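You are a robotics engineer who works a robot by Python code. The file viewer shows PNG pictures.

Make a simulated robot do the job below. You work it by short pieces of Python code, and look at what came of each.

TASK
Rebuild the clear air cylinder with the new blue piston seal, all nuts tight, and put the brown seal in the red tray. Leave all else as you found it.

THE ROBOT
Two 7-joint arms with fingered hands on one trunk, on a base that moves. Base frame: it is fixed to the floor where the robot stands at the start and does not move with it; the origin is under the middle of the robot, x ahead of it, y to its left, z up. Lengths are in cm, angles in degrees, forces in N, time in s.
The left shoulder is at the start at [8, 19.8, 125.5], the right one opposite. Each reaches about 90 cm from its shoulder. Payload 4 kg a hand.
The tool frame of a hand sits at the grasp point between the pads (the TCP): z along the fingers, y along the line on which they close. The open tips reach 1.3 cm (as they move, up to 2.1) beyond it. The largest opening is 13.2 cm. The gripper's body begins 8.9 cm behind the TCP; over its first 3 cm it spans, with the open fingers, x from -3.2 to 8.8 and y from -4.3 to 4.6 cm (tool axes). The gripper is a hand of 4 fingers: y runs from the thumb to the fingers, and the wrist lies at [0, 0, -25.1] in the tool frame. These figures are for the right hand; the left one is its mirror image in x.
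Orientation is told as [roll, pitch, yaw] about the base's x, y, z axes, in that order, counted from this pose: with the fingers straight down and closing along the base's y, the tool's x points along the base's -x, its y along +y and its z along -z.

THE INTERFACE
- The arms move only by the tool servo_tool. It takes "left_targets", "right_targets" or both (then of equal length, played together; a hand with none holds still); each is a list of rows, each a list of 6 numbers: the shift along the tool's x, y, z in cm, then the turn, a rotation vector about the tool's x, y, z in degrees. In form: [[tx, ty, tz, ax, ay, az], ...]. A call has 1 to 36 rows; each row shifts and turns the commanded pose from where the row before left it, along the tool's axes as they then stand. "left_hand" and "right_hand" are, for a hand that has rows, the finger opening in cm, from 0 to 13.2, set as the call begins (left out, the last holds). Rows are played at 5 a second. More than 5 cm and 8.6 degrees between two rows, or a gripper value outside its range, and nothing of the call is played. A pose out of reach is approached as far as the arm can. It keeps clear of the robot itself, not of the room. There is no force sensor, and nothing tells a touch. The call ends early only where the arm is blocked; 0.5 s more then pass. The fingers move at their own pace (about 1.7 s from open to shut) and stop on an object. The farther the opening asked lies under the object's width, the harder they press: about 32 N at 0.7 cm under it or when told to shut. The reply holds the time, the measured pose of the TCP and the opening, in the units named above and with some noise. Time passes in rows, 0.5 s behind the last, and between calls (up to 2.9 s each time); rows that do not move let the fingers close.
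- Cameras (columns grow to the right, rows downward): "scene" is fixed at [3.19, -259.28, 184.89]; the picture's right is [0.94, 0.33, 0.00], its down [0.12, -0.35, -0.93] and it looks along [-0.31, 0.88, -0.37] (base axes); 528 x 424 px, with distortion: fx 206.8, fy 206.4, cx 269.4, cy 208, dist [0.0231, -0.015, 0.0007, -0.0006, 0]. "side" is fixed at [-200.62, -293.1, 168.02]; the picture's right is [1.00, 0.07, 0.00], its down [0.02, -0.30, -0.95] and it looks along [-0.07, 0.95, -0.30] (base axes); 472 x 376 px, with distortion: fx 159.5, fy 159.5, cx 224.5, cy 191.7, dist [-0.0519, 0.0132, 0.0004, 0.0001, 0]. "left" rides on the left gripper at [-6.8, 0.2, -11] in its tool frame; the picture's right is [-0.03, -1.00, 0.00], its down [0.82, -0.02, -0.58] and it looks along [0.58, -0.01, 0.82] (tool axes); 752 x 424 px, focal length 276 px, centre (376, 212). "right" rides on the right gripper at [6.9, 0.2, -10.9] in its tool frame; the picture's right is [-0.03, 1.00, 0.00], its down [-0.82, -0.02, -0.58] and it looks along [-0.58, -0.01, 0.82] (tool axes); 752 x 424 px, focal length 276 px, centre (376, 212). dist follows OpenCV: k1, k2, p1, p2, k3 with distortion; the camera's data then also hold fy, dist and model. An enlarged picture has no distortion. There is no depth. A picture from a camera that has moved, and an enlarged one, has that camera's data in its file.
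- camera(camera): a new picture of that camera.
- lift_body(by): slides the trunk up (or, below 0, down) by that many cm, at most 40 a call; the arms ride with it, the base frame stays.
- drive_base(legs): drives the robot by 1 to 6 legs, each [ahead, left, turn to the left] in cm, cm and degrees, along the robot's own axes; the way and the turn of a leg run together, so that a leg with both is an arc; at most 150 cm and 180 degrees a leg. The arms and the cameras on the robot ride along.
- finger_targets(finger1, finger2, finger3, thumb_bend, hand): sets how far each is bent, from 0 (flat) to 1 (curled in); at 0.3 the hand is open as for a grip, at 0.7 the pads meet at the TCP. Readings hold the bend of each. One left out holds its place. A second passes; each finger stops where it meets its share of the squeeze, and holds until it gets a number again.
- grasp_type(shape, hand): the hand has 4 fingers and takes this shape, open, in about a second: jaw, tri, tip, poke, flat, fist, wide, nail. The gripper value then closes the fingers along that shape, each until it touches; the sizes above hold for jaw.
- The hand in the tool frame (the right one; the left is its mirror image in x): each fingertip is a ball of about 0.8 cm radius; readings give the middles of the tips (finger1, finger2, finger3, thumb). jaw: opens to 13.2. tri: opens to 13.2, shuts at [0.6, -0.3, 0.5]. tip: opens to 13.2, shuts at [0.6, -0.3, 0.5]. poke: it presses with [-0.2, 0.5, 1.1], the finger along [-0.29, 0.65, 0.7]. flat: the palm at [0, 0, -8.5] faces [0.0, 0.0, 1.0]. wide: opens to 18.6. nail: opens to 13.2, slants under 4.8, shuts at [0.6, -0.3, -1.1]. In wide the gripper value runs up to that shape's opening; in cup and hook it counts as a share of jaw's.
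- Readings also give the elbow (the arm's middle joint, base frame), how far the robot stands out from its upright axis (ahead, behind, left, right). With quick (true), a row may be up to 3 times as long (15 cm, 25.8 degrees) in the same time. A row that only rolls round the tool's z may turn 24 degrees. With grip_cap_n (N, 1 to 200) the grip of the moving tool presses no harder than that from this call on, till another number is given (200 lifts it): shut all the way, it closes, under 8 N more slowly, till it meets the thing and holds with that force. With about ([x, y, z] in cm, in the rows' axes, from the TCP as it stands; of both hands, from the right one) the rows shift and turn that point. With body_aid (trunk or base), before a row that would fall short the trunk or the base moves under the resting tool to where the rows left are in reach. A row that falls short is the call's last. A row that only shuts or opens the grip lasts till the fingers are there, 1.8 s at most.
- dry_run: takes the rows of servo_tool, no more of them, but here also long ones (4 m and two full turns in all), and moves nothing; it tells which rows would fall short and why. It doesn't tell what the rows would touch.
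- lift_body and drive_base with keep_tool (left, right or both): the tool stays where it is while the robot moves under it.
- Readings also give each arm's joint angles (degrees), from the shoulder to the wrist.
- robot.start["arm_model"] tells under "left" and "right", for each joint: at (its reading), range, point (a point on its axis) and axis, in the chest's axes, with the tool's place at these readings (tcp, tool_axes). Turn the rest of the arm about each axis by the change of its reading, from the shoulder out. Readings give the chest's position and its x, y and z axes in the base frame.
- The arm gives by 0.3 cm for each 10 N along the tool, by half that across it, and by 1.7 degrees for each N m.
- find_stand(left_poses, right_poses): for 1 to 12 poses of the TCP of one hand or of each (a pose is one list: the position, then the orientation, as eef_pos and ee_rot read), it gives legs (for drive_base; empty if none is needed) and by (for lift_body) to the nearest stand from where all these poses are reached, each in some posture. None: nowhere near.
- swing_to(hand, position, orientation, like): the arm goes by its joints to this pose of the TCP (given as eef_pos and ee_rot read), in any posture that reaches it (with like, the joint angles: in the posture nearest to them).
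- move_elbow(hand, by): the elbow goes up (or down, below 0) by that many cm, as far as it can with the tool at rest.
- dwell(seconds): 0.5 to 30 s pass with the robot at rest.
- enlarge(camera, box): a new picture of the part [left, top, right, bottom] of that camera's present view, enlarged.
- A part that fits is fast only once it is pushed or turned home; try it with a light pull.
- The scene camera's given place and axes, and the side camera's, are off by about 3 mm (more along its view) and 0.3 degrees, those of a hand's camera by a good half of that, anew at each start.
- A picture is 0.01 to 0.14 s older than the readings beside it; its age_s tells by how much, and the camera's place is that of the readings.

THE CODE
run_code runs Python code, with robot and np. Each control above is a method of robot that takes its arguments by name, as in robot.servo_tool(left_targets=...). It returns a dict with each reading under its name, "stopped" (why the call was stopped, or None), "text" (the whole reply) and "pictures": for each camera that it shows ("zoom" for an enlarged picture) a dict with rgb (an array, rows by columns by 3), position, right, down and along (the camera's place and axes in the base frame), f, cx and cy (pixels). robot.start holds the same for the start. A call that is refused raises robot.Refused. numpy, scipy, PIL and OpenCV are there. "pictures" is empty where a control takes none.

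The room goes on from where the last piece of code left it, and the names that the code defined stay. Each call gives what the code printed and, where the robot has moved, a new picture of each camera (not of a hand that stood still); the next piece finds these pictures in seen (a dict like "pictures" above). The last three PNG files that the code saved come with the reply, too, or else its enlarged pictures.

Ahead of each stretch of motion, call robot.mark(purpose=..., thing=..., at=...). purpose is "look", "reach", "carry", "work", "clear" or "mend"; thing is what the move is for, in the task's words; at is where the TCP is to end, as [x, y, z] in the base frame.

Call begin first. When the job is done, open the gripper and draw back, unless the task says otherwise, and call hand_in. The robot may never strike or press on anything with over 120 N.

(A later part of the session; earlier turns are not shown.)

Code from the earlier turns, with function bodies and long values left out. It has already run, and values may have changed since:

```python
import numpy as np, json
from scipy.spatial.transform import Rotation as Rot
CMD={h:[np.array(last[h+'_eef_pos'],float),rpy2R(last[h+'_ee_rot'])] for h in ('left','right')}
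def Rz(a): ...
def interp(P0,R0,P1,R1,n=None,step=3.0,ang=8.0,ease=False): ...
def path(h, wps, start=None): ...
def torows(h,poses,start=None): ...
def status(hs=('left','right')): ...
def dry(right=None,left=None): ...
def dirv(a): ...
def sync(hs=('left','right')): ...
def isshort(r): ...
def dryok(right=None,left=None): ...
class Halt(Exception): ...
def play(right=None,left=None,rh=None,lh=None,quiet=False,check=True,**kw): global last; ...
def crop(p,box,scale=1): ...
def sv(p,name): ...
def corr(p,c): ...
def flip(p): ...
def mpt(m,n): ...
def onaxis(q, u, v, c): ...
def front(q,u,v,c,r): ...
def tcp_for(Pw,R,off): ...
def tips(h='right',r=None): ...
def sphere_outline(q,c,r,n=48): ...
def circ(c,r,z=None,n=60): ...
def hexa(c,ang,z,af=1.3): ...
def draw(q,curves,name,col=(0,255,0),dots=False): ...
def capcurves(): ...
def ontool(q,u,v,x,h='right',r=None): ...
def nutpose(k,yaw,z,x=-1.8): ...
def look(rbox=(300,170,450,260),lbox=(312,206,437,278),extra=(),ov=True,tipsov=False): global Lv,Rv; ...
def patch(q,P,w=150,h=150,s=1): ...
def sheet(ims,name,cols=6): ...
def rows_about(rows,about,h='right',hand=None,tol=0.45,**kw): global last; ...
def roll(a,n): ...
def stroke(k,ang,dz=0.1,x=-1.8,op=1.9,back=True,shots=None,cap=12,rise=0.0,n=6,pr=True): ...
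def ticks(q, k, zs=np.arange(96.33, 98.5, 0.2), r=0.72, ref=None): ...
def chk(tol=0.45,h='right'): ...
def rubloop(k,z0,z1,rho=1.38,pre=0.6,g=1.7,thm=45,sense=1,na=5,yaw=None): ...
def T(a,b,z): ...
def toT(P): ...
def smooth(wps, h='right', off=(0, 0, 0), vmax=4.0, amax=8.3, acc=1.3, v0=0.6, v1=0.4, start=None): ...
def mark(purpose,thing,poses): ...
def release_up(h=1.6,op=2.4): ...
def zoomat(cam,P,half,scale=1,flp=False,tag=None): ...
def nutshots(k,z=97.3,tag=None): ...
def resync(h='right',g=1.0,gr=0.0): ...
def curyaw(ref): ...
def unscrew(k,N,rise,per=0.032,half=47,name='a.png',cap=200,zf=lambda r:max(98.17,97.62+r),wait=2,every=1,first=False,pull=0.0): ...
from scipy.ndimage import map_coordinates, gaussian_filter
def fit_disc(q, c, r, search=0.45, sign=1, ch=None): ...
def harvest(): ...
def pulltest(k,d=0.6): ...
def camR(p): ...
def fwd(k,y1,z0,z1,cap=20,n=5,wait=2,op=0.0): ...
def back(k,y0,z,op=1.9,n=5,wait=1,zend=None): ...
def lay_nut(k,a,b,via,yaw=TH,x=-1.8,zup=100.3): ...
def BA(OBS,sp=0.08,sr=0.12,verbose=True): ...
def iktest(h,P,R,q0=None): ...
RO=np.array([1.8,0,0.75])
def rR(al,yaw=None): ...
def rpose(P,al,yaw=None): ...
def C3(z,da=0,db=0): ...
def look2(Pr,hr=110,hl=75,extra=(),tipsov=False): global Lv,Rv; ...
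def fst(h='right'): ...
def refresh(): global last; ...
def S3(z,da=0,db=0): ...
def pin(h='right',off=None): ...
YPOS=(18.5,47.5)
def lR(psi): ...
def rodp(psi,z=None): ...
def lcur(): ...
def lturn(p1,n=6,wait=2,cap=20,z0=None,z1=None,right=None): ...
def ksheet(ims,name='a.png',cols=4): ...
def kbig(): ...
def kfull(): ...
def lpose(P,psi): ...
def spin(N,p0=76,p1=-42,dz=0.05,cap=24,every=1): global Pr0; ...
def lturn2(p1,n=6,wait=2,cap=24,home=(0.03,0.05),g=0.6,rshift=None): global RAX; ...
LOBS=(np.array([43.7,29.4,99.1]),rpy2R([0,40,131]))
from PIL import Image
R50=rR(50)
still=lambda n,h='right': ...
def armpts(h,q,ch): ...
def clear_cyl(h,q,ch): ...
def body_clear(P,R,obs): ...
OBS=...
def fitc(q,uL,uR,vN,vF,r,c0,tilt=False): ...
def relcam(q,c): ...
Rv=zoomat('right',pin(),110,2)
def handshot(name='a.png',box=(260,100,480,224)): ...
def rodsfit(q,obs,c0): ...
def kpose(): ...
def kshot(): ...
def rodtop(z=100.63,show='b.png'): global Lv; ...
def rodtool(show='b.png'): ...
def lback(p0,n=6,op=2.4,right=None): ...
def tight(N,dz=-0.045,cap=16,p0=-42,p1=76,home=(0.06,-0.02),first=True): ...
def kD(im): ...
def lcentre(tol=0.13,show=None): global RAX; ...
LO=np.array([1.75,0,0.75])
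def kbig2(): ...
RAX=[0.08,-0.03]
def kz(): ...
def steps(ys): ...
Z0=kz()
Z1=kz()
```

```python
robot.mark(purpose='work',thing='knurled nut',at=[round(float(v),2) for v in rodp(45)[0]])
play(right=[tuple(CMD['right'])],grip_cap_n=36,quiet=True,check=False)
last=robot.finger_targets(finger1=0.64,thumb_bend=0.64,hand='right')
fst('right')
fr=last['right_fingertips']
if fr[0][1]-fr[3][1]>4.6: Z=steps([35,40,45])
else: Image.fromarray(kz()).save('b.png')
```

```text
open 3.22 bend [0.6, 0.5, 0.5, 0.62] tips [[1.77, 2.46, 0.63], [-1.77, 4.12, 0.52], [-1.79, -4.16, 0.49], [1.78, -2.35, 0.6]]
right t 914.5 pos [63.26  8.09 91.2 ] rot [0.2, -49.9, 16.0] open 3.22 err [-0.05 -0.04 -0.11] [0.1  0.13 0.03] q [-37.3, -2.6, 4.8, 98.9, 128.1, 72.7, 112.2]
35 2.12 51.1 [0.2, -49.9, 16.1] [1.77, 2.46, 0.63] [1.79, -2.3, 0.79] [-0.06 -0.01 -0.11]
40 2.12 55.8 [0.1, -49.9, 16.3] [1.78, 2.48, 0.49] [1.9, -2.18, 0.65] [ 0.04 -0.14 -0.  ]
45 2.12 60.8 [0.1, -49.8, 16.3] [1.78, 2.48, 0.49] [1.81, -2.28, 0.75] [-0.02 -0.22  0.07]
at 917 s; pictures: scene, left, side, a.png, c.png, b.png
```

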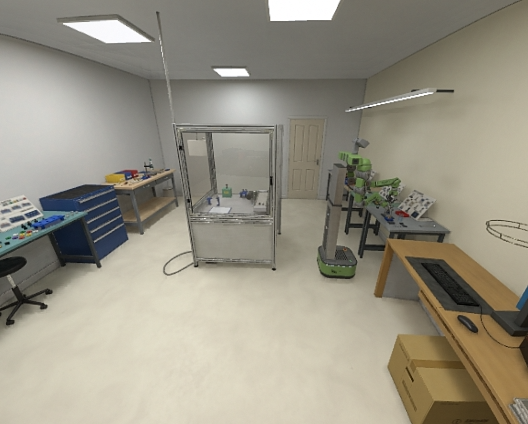

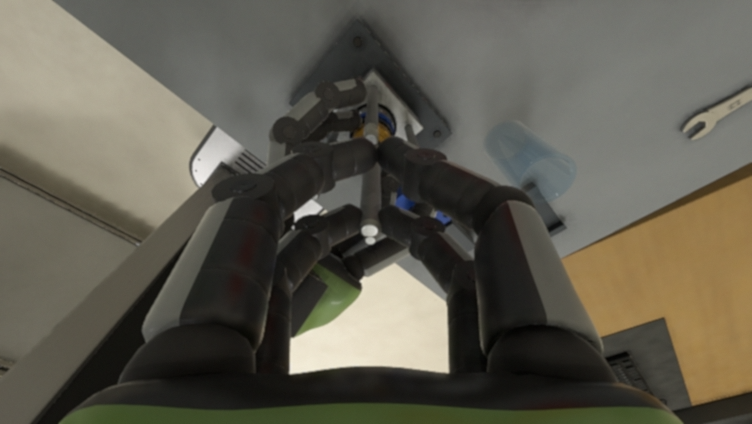

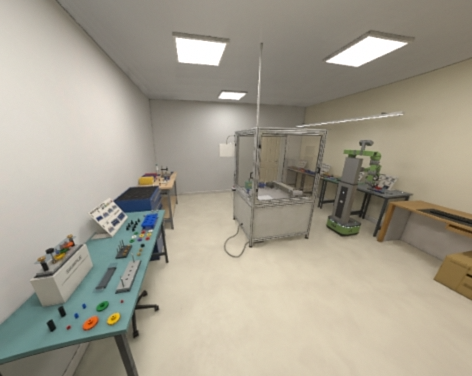

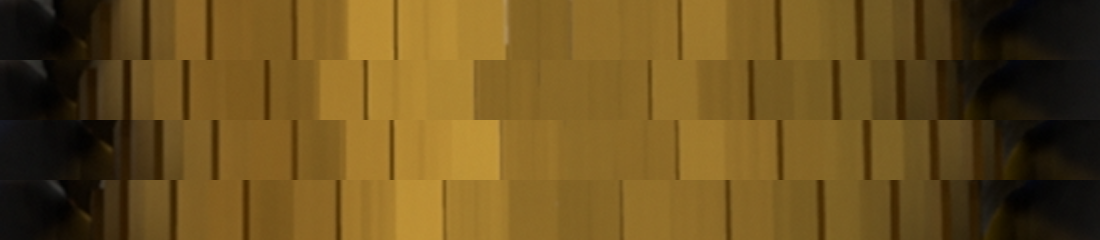

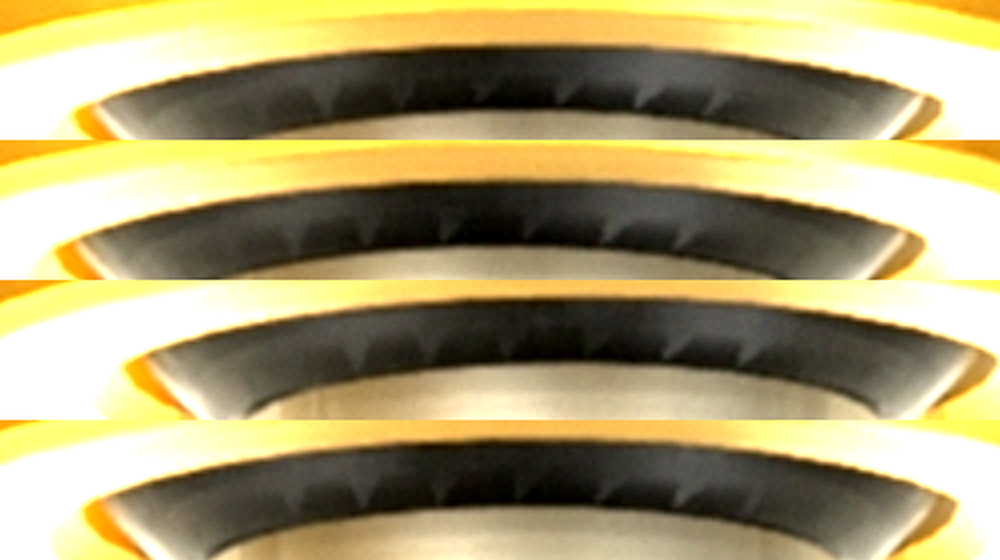

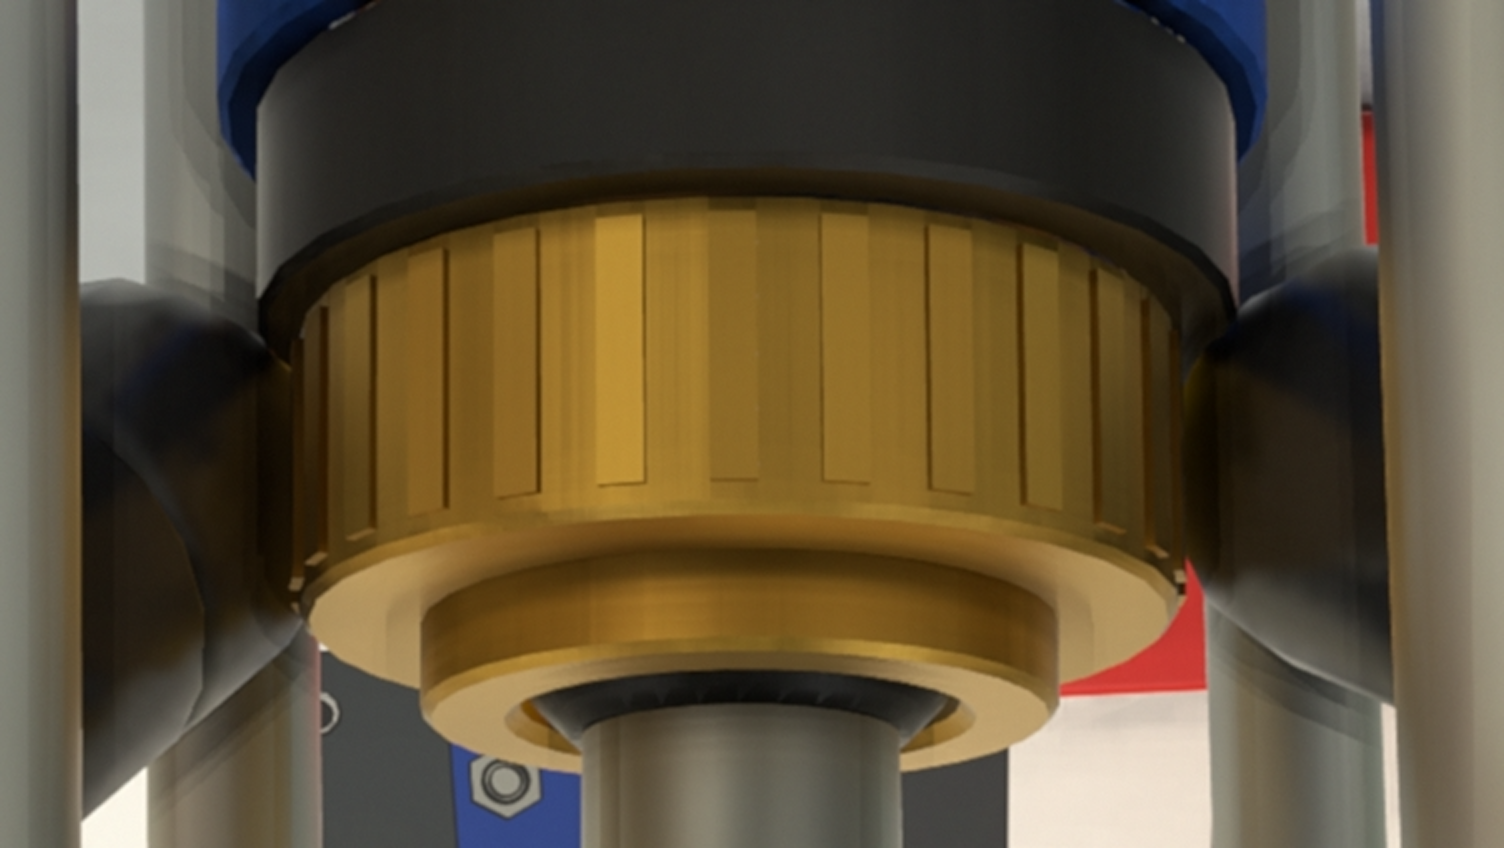

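```python
print(rodtool('b.png'))
robot.mark(purpose='work',thing='knurled nut',at=[round(float(v),2) for v in rodp(60)[0]])
play(right=[tuple(CMD['right'])],left=[tuple(CMD['left'])],lh=0.0,grip_cap_n=200,quiet=True,check=False)
last=robot.finger_targets(finger1=0.645,thumb_bend=0.645,hand='right')
fst('right'); fst('left')
fr=last['right_fingertips']; ft=last['left_fingertips']
if fr[0][1]-fr[3][1]>4.55 and ft[1][1]-ft[2][1]>1.9: Z=steps([50,55,60])
else: Image.fromarray(kz()).save('b.png')
```

```text
(array([-0.1 ,  0.02]), array([2.03, 0.18, 0.04]))
open 3.26 bend [0.6, 0.5, 0.5, 0.63] tips [[1.78, 2.48, 0.49], [-1.77, 4.12, 0.52], [-1.79, -4.16, 0.49], [1.81, -2.28, 0.75]]
right t 918.2 pos [63.32  7.93 91.37] rot [0.1, -49.9, 16.2] open 3.26 err [ 0.01 -0.2   0.06] [0.03 0.11 0.16] q [-37.3, -2.5, 4.8, 98.8, 128.1, 72.6, 112.2]
open 0.2 bend [0.71, 0.68, 0.7, 0.7] tips [[-1.86, 0.64, 0.3], [1.86, 1.25, 0.42], [1.8, -0.87, 0.58], [-1.83, -0.79, 0.44]]
left t 918.2 pos [ 63.48   9.47 100.56] rot [0.2, 0.0, 60.8] open 0.2 err [-0.09  0.13 -0.09] [ 0.1   0.17 -0.32] q [-20.7, 9.1, 64.4, 32.9, 129.3, 135.2, -75.1]
50 2.12 65.7 [-0.1, -49.9, 16.3] [1.81, 2.48, 0.65] [1.81, -2.28, 0.75] [ 0.13 -0.05  0.16]
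55 2.12 70.9 [-0.1, -50.0, 16.2] [1.81, 2.48, 0.65] [1.81, -2.28, 0.75] [ 0.15 -0.06  0.16]
60 2.12 75.8 [-0.1, -50.0, 16.2] [1.81, 2.48, 0.65] [1.83, -2.39, 0.73] [ 0.16 -0.07  0.17]
at 920 s; pictures: scene, left, side, a.png, c.png, b.png
```

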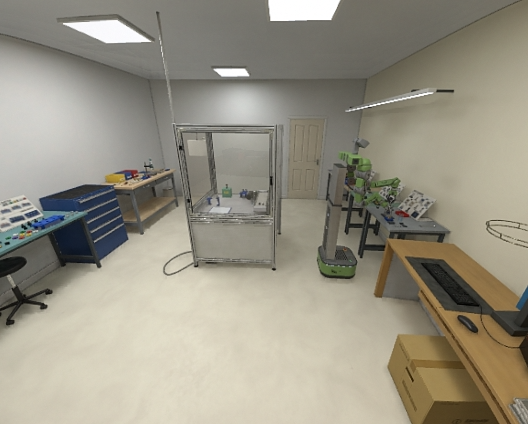

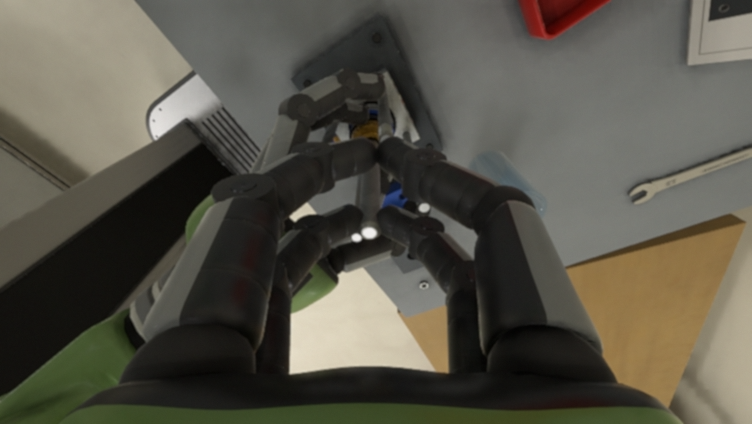

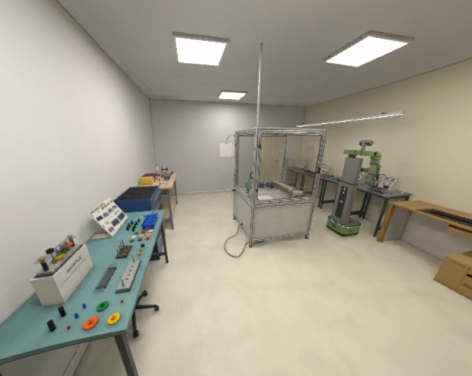

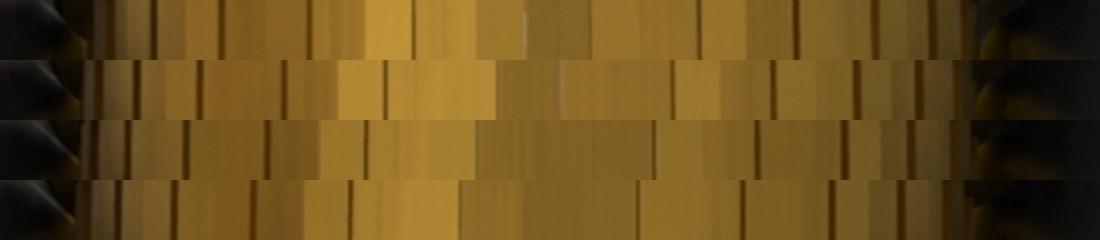

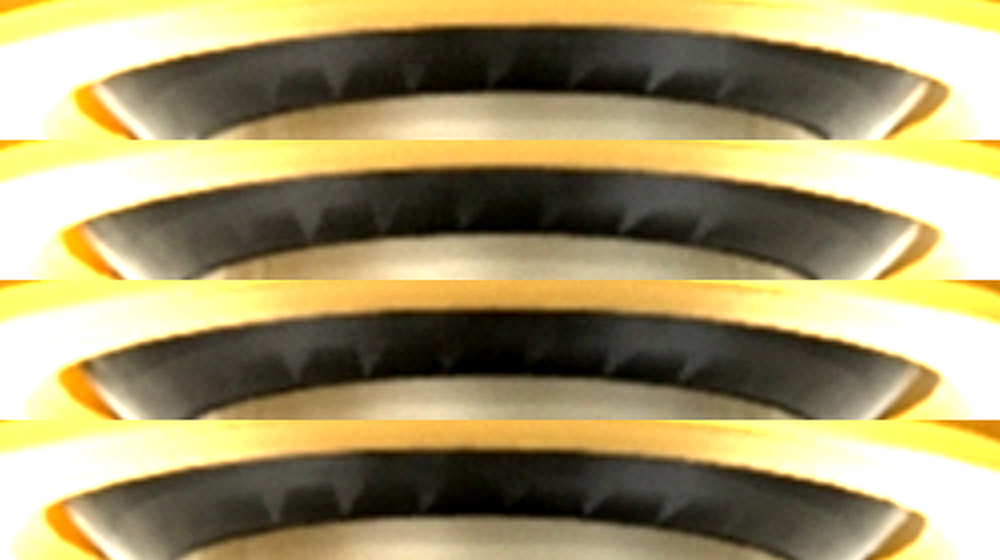

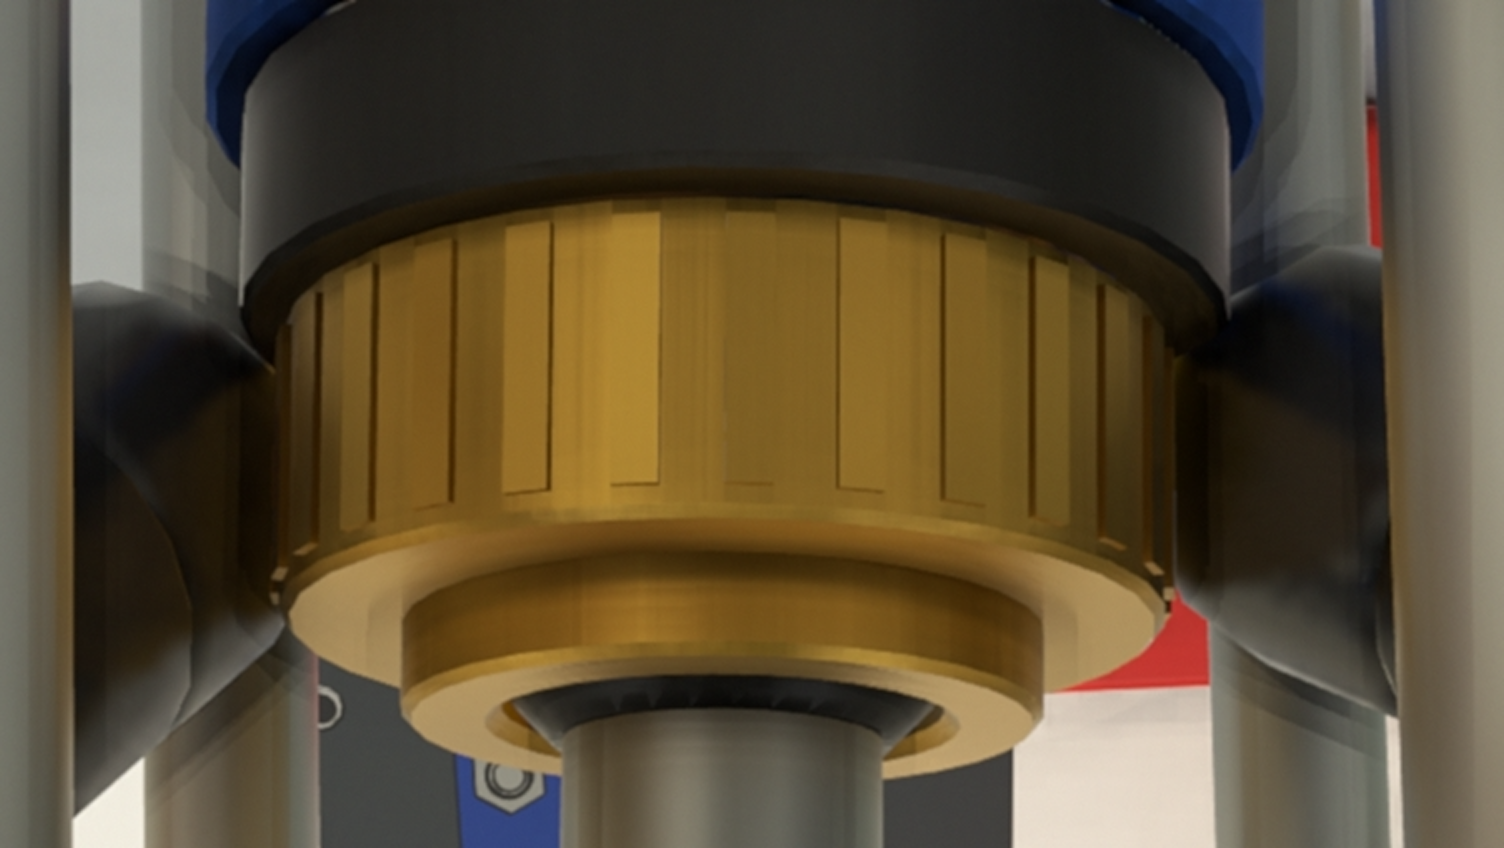

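```python
robot.mark(purpose='work',thing='knurled nut',at=[round(float(v),2) for v in rodp(42)[0]])
play(right=[tuple(CMD['right'])],left=[tuple(CMD['left'])],lh=0.0,grip_cap_n=20,quiet=True,check=False)
last=robot.finger_targets(finger1=0.612,thumb_bend=0.622,hand='right')
fst('right'); fst('left')
Z=steps([55,50,45,40])
```

```text
open 3.4 bend [0.6, 0.5, 0.5, 0.61] tips [[1.82, 2.46, 0.64], [-1.77, 4.12, 0.52], [-1.79, -4.16, 0.49], [1.77, -2.41, 0.62]]
right t 921.6 pos [63.37  8.1  91.27] rot [-0.1, -49.9, 16.2] open 3.4 err [ 0.06 -0.03 -0.04] [-0.09  0.08  0.  ] q [-37.3, -2.5, 4.8, 98.7, 128.0, 72.4, 112.4]
open 0.16 bend [0.71, 0.68, 0.7, 0.7] tips [[-1.8, 0.58, 0.4], [1.86, 1.25, 0.42], [1.8, -0.87, 0.58], [-1.86, -0.87, 0.46]]
left t 921.6 pos [ 63.05   9.44 100.71] rot [0.2, 0.4, 75.8] open 0.16 err [-0.09 -0.07  0.06] [-0.34  0.29 -0.32] q [-20.4, 8.4, 63.2, 36.1, 128.0, 137.7, -62.0]
55 2.12 71.3 [-0.1, -49.9, 16.1] [1.82, 2.46, 0.64] [1.77, -2.41, 0.62] [ 0.04 -0.04 -0.06]
50 2.12 66.0 [-0.1, -49.8, 16.0] [1.82, 2.46, 0.64] [1.77, -2.41, 0.62] [ 0.01 -0.07 -0.06]
45 2.12 61.3 [0.0, -49.8, 16.0] [1.82, 2.46, 0.64] [1.77, -2.41, 0.62] [ 0.01 -0.06 -0.06]
40 2.12 56.1 [-0.1, -49.9, 16.1] [1.82, 2.46, 0.64] [1.77, -2.41, 0.62] [ 0.03 -0.05 -0.05]
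at 924 s; pictures: scene, left, side, a.png, c.png, b.png
```

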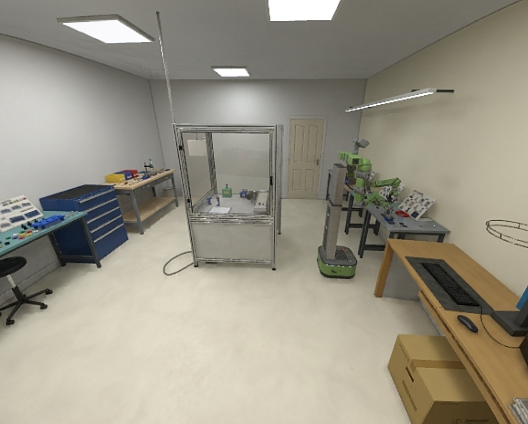

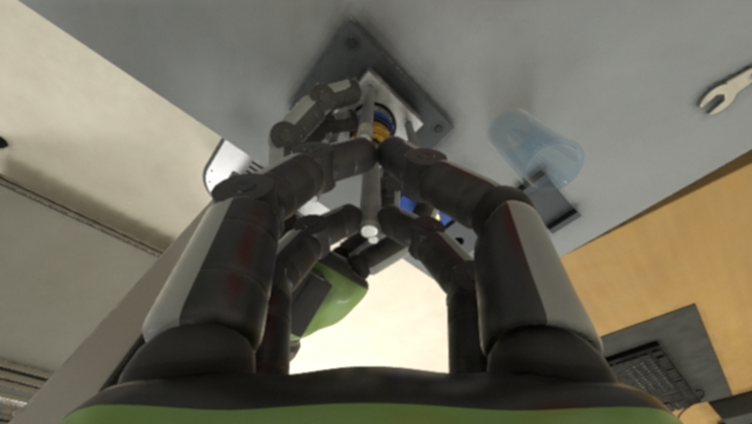

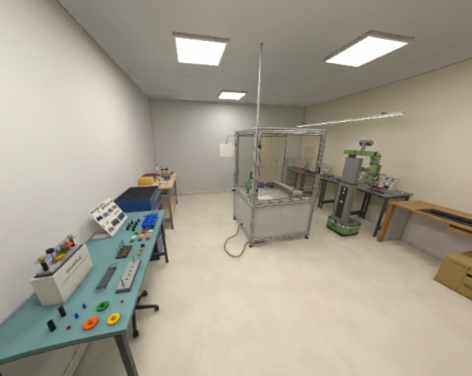

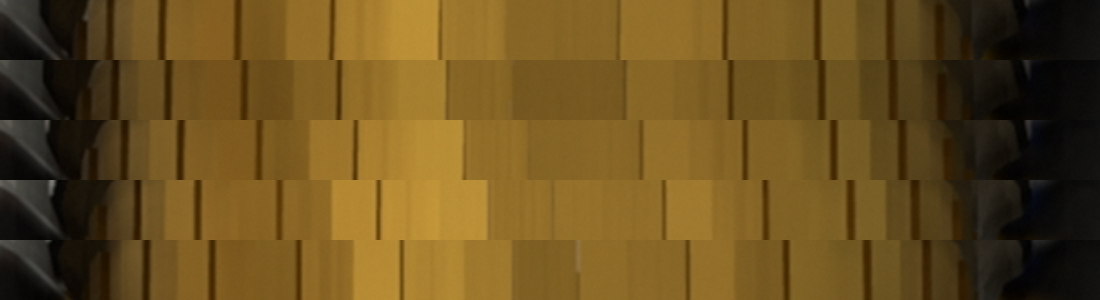

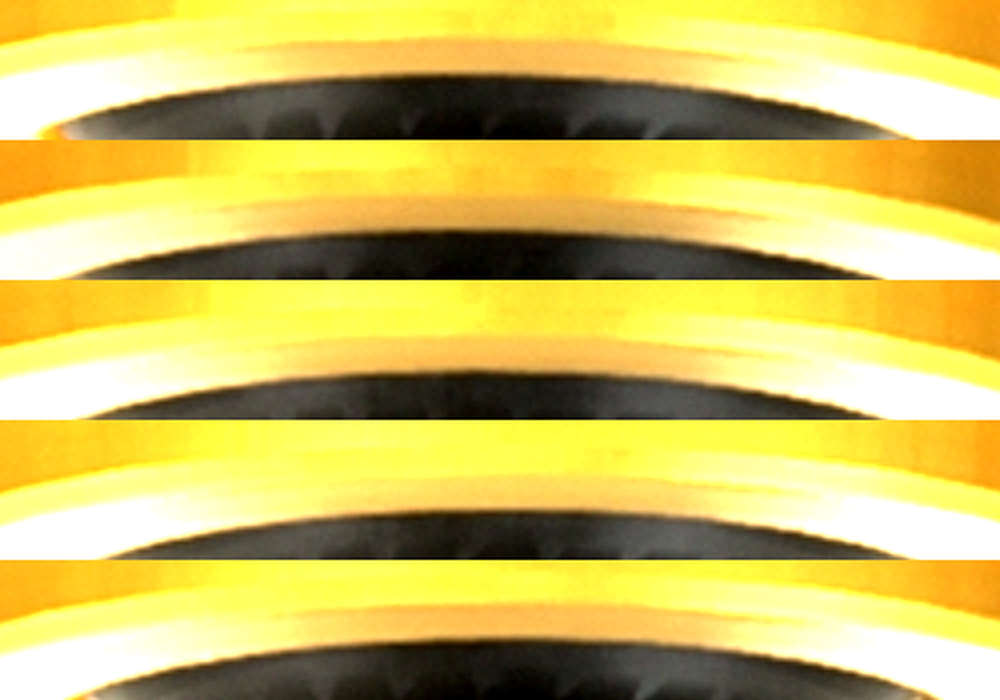

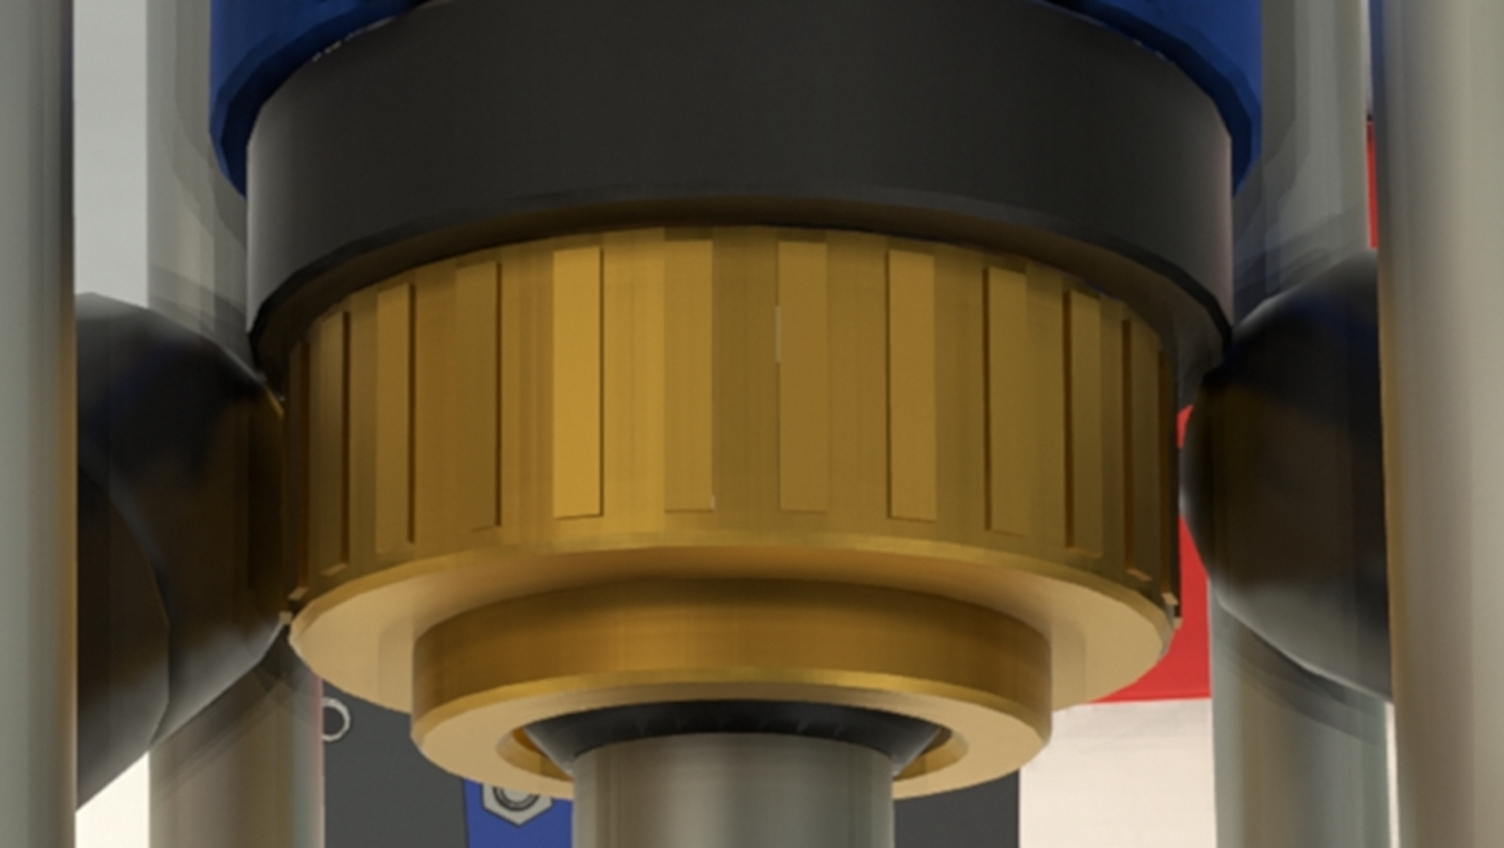

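```python
def phases(z):
    a=z.astype(float)
    # rod edges
    row=a[790:820].mean(0); g=gaussian_filter(row[:,0]-0*row[:,2],1.5)
    # nut edges from yellowness
    y=gaussian_filter((a[420:480,:,0]-a[420:480,:,2]).mean(0),1.0)
    # boss edges
    yb=gaussian_filter((a[690:705,:,0]-a[690:705,:,2]).mean(0),1.0)
    idx=np.where(yb[300:1100]>35)[0]+300; c=(idx.min()+idx.max())/2
    # cone bottom edge at centre
    col=gaussian_filter(a[:,int(c)-20:int(c)+20,0].mean(1),1.0); j=650+np.argmin(np.diff(col)[650:760]); k=j+8+np.argmax(np.diff(col)[j+8:j+60])
    return c,j,k
out=[]
for z in Z:
    c,j,k=phases(z); c=int(round(c))
    s=np.clip(z[j-4:k+6,c-220:c+220].astype(float)*3.5-40,0,255).astype(np.uint8)
    s=np.asarray(Image.fromarray(s).resize((880,90),Image.LANCZOS))
    out.append(np.vstack([z[350:390,c-440:c+440],s])); print(c,j,k)
Image.fromarray(np.vstack(out)).save('a.png')
```

```text
730 696 730
725 704 738
722 705 738
710 704 738
708 699 732
at 924 s; pictures: a.png
```

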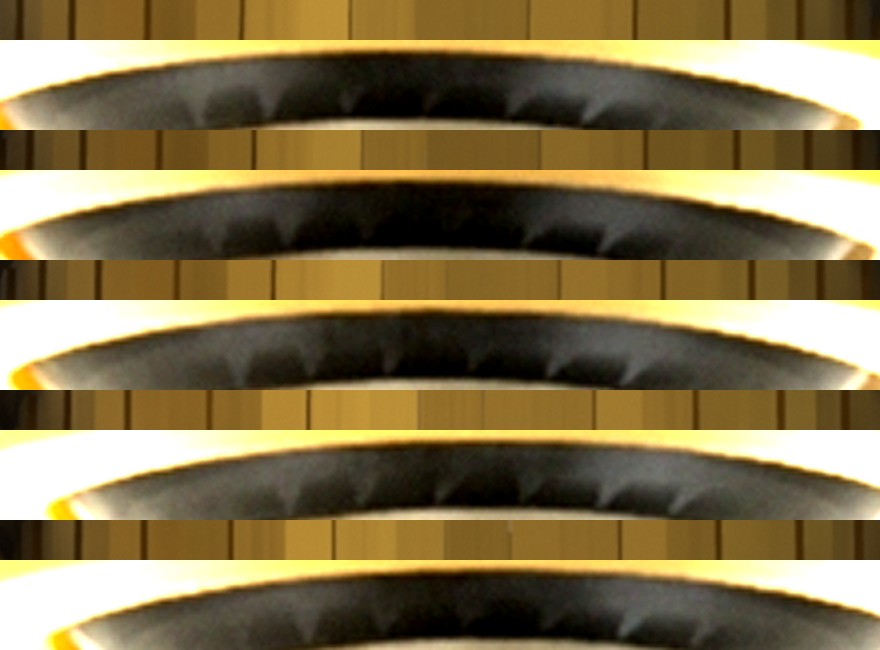

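```python
from scipy.spatial.transform import Slerp
def rmix(Ra,Rb,f): return Rot.from_rotvec(f*Rot.from_matrix(Rb@Ra.T).as_rotvec()).as_matrix()@Ra
RL0=CMD['left'][1]
pl=still(2,'left')+smooth([(C3(103.5,*RAX),RL0),(C3(105.5,.4,3.5),rmix(RL0,LOBS[1],.12)),(T(13,45,106.5),rmix(RL0,LOBS[1],.4)),(T(7,55,104),rmix(RL0,LOBS[1],.75)),(LOBS[0]+LOBS[1]@np.array(LO),LOBS[1])],h='left',off=LO)
R30=rR(30)
pr=still(5)+smooth([(C3(89.7,-3.2),R50),(C3(90.4,-7.4,0.6),R50),(T(4.9,41,90.2),R50),(T(8,46.5,88.8),rR(44)),(T(15.0,47.5,85.8),R30)],off=RO)
print(len(pl),len(pr))
print(min(body_clear(P,R,OBS)[0] for P,R in pr[10:]),[body_clear(P,R,OBS) for P,R in pr[8:]])
print(dryok(right=pr,left=pl))
print([tuple(toT(P).round(0)) for P,R in pl]); print([tuple(toT(P).round(0)) for P,R in pr])
```

```text
17 16
5.4 [(np.float64(10.2), np.float64(2.2)), (np.float64(9.5), np.float64(1.6)), (np.float64(7.8), np.float64(2.0)), (np.float64(6.4), np.float64(4.2)), (np.float64(5.7), np.float64(4.8)), (np.float64(5.7), np.float64(4.9)), (np.float64(5.6), np.float64(4.7)), (np.float64(5.4), np.float64(4.6))]
True
[(np.float64(14.0), np.float64(36.0), np.float64(101.0)), (np.float64(14.0), np.float64(36.0), np.float64(101.0)), (np.float64(14.0), np.float64(36.0), np.float64(102.0)), (np.float64(14.0), np.float64(36.0), np.float64(104.0)), (np.float64(14.0), np.float64(38.0), np.float64(106.0)), (np.float64(14.0), np.float64(41.0), np.float64(106.0)), (np.float64(14.0), np.float64(43.0), np.float64(107.0)), (np.float64(14.0), np.float64(46.0), np.float64(107.0)), (np.float64(13.0), np.float64(48.0), np.float64(107.0)), (np.float64(12.0), np.float64(51.0), np.float64(106.0)), (np.float64(9.0), np.float64(54.0), np.float64(105.0)), (np.float64(7.0), np.float64(57.0), np.float64(104.0)), (np.float64(5.0),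 np.float64(58.0), np.float64(103.0)), (np.float64(3.0), np.float64(59.0), np.float64(101.0)), (np.float64(2.0), np.float64(60.0), np.float64(100.0)), (np.float64(1.0), np.float64(60.0), np.float64(100.0)), (np.float64(1.0), np.float64(61.0), np.float64(99.0))]
[(np.float64(14.0), np.float64(35.0), np.float64(91.0)), (np.float64(14.0), np.float64(35.0), np.float64(91.0)), (np.float64(14.0), np.float64(35.0), np.float64(91.0)), (np.float64(14.0), np.float64(35.0), np.float64(91.0)), (np.float64(14.0), np.float64(35.0), np.float64(91.0)), (np.float64(12.0), np.float64(35.0), np.float64(91.0)), (np.float64(10.0), np.float64(35.0), np.float64(92.0)), (np.float64(7.0), np.float64(35.0), np.float64(92.0)), (np.float64(5.0), np.float64(38.0), np.float64(92.0)), (np.float64(6.0), np.float64(42.0), np.float64(92.0)), (np.float64(7.0), np.float64(45.0), np.float64(91.0)), (np.float64(10.0), np.float64(47.0), np.float64(90.0)), (np.float64(12.0), np.float64(48.0), np.float64(89.0)), (np.float64(14.0), np.float64(48.0), np.float64(88.0)), (np.float64(16.0), np.float64(48.0), np.float64(88.0)), (np.float64(16.0), np.float64(47.0), np.float64(87.0))]
at 924 s; pictures: scene, side
```

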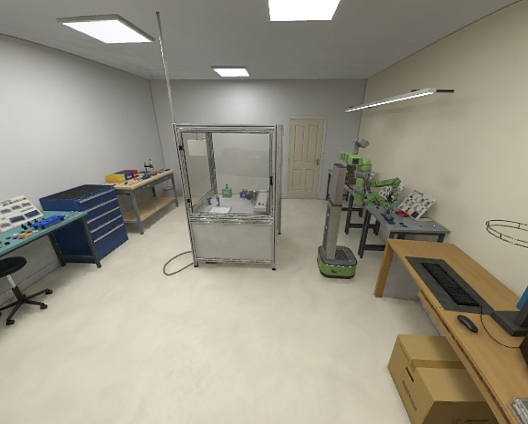

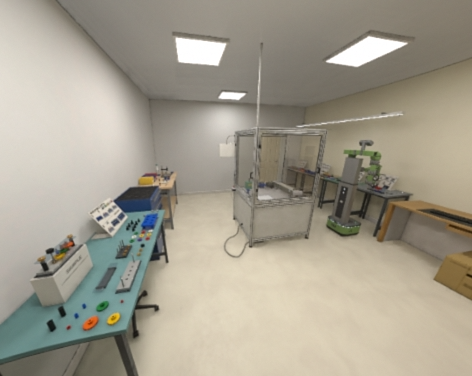

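```python
mark('reach','yellow ring',pr)
pl=still(1,'left')+pl
play(right=pr,left=pl,rh=7.0,lh=3.0,check=False)
look2(T(*YPOS,82.4),extra=[circ(T(*YPOS,82.75),1.3)],tipsov=True)
z=zoomat('left',C3(92),110,1,True); draw(z,[np.array([C3(86),C3(100.6)])],'c.png')
```

```text
right t 929.3 pos [62.15 21.2  87.22] rot [0.1, -30.2, 16.1] open 7.03 err [-0.05  0.07 -0.13] [ 0.14 -0.17  0.03] q [-42.8, 26.7, 1.8, 65.7, 134.0, 85.8, 110.5]
left t 929.3 pos [43.58 29.24 99.08] rot [0.1, 40.0, 131.0] open 3.03 err [-0.12 -0.16 -0.02] [-0.05  0.06 -0.06] q [39.2, -33.3, 70.7, 69.3, 163.9, 145.5, -58.0]
at 929 s; pictures: scene, right, left, side, a.png, b.png, c.png
```

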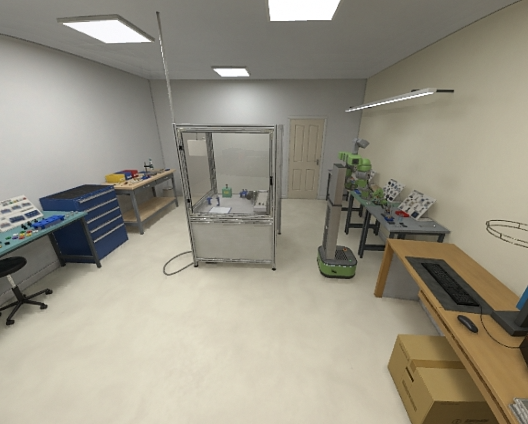

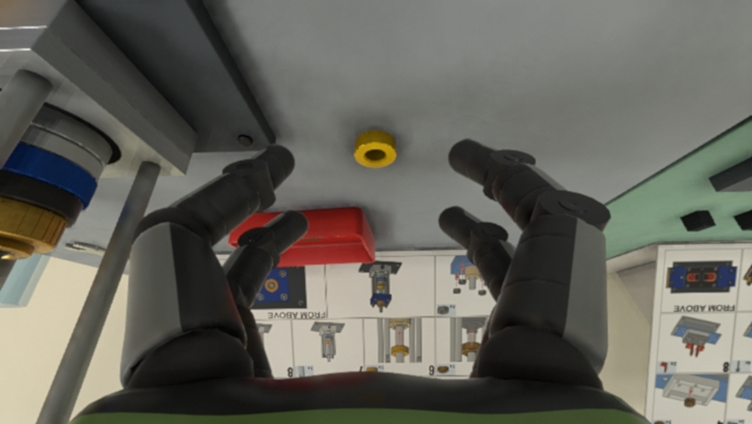

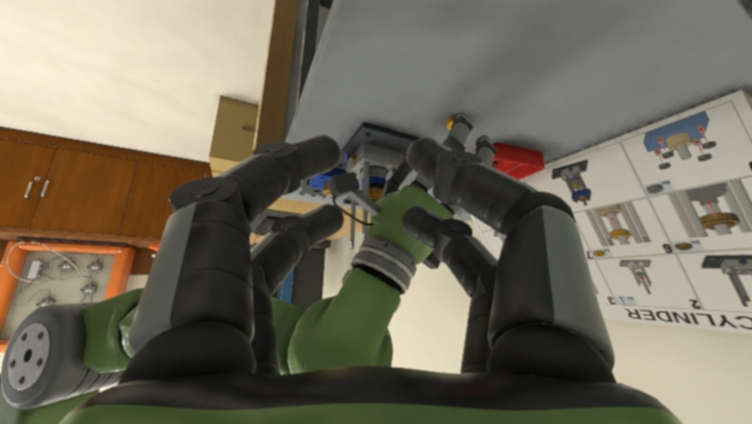

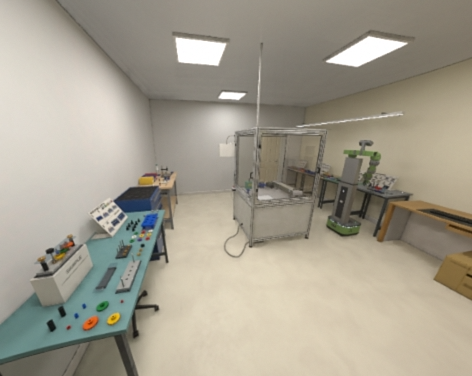

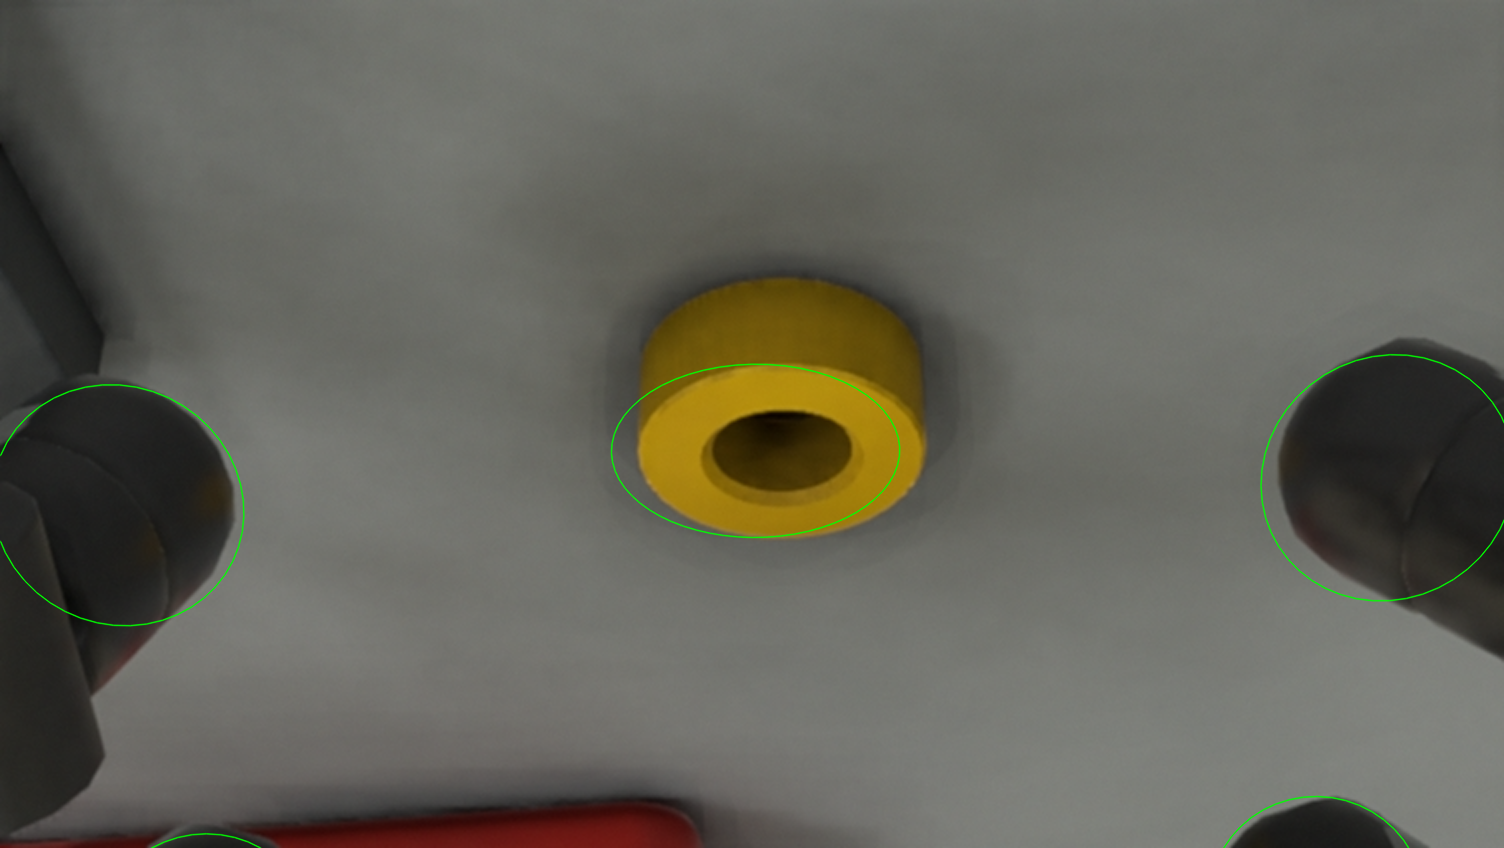

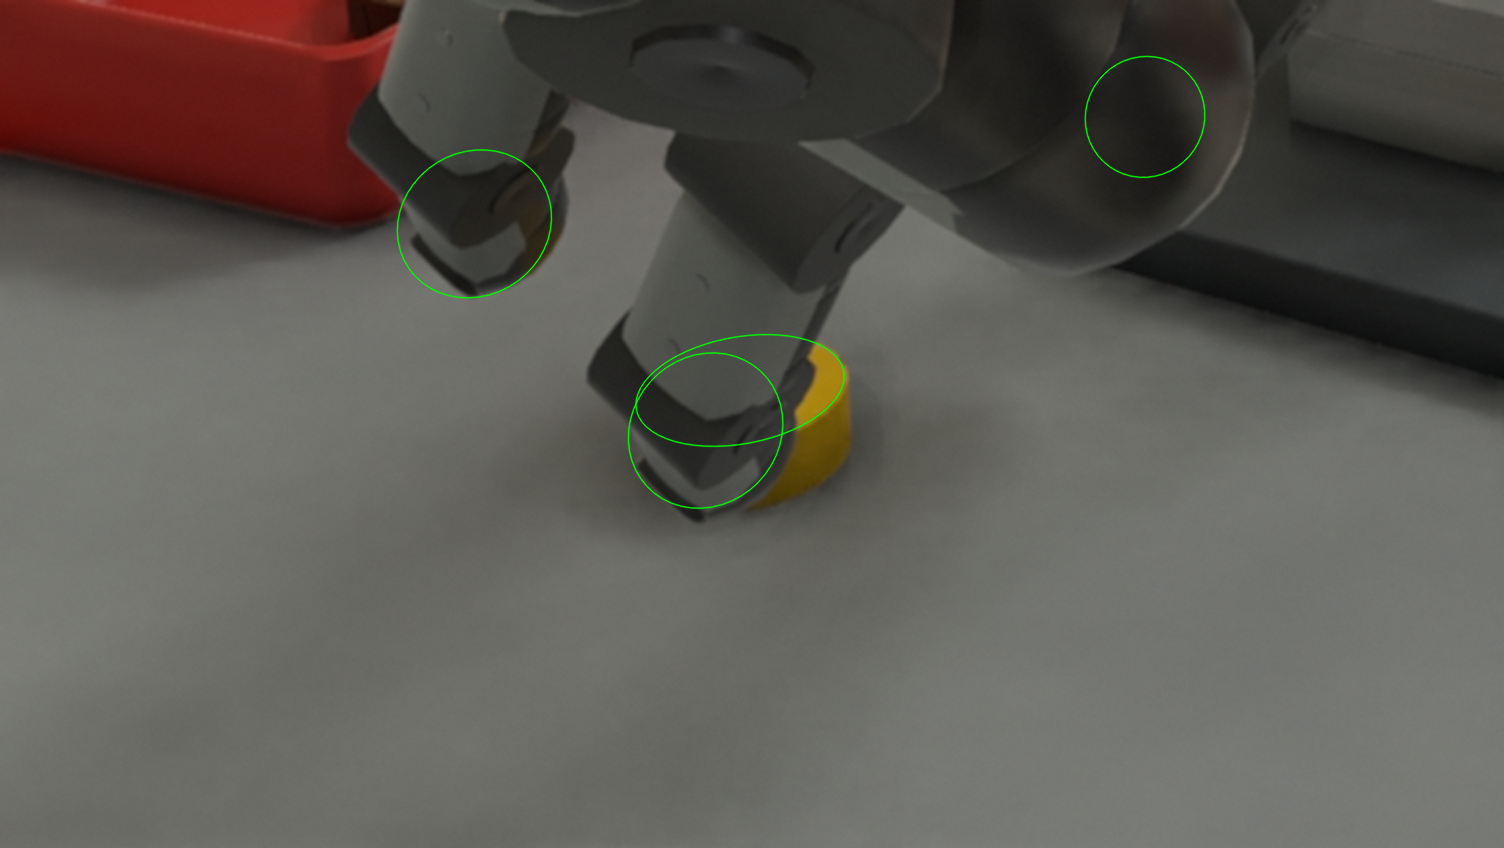

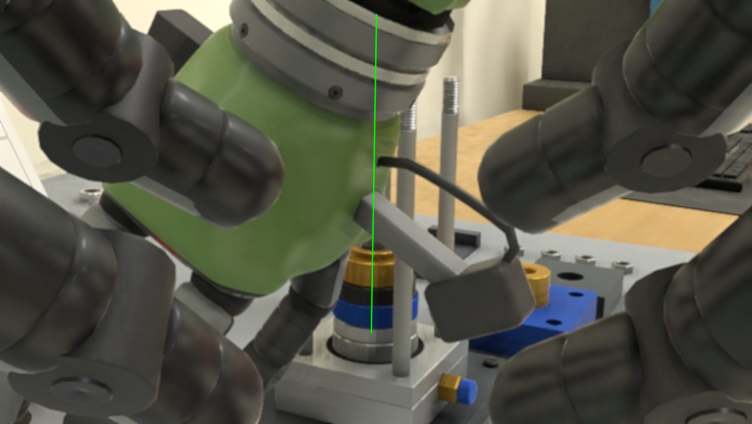

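```python
x,f=fitc(Rv,639,926,365,539,1.3,T(*YPOS,82.75)); print(toT(x),f, toT(np.array(Rv['position'])))
YP=(18.52,47.66)
pr=smooth([(T(17.6,47.63,83.9),R30),(T(*YP,82.76),R30)],off=RO,vmax=2.0)
mark('reach','yellow ring',pr)
play(right=pr,rh=6.6)
look2(T(*YP,82.4),hr=100,extra=[circ(T(*YP,82.75),1.3)],tipsov=True)
fst()
```

```text
[18.54 47.75 82.75] [-0.37  0.37  0.57 -0.66] [ 4.42 48.01 92.98]
right t 930.6 pos [65.48 22.31 84.43] rot [0.3, -30.1, 15.9] open 6.53 err [-0.06  0.04  0.12] [ 0.28 -0.02 -0.07] q [-40.3, 36.6, -3.7, 51.4, 138.2, 72.9, 116.5]
open 6.53 bend [0.5, 0.5, 0.5, 0.5] tips [[1.83, 4.18, 0.44], [-1.8, 4.11, 0.48], [-1.76, -4.0, 0.5], [1.82, -4.12, 0.56]]
right t 930.6 pos [65.48 22.31 84.43] rot [0.3, -30.1, 15.9] open 6.53 err [-0.06  0.04  0.12] [ 0.28 -0.02 -0.07] q [-40.3, 36.6, -3.7, 51.4, 138.2, 72.9, 116.5]
at 931 s; pictures: scene, right, side, a.png, b.png
```

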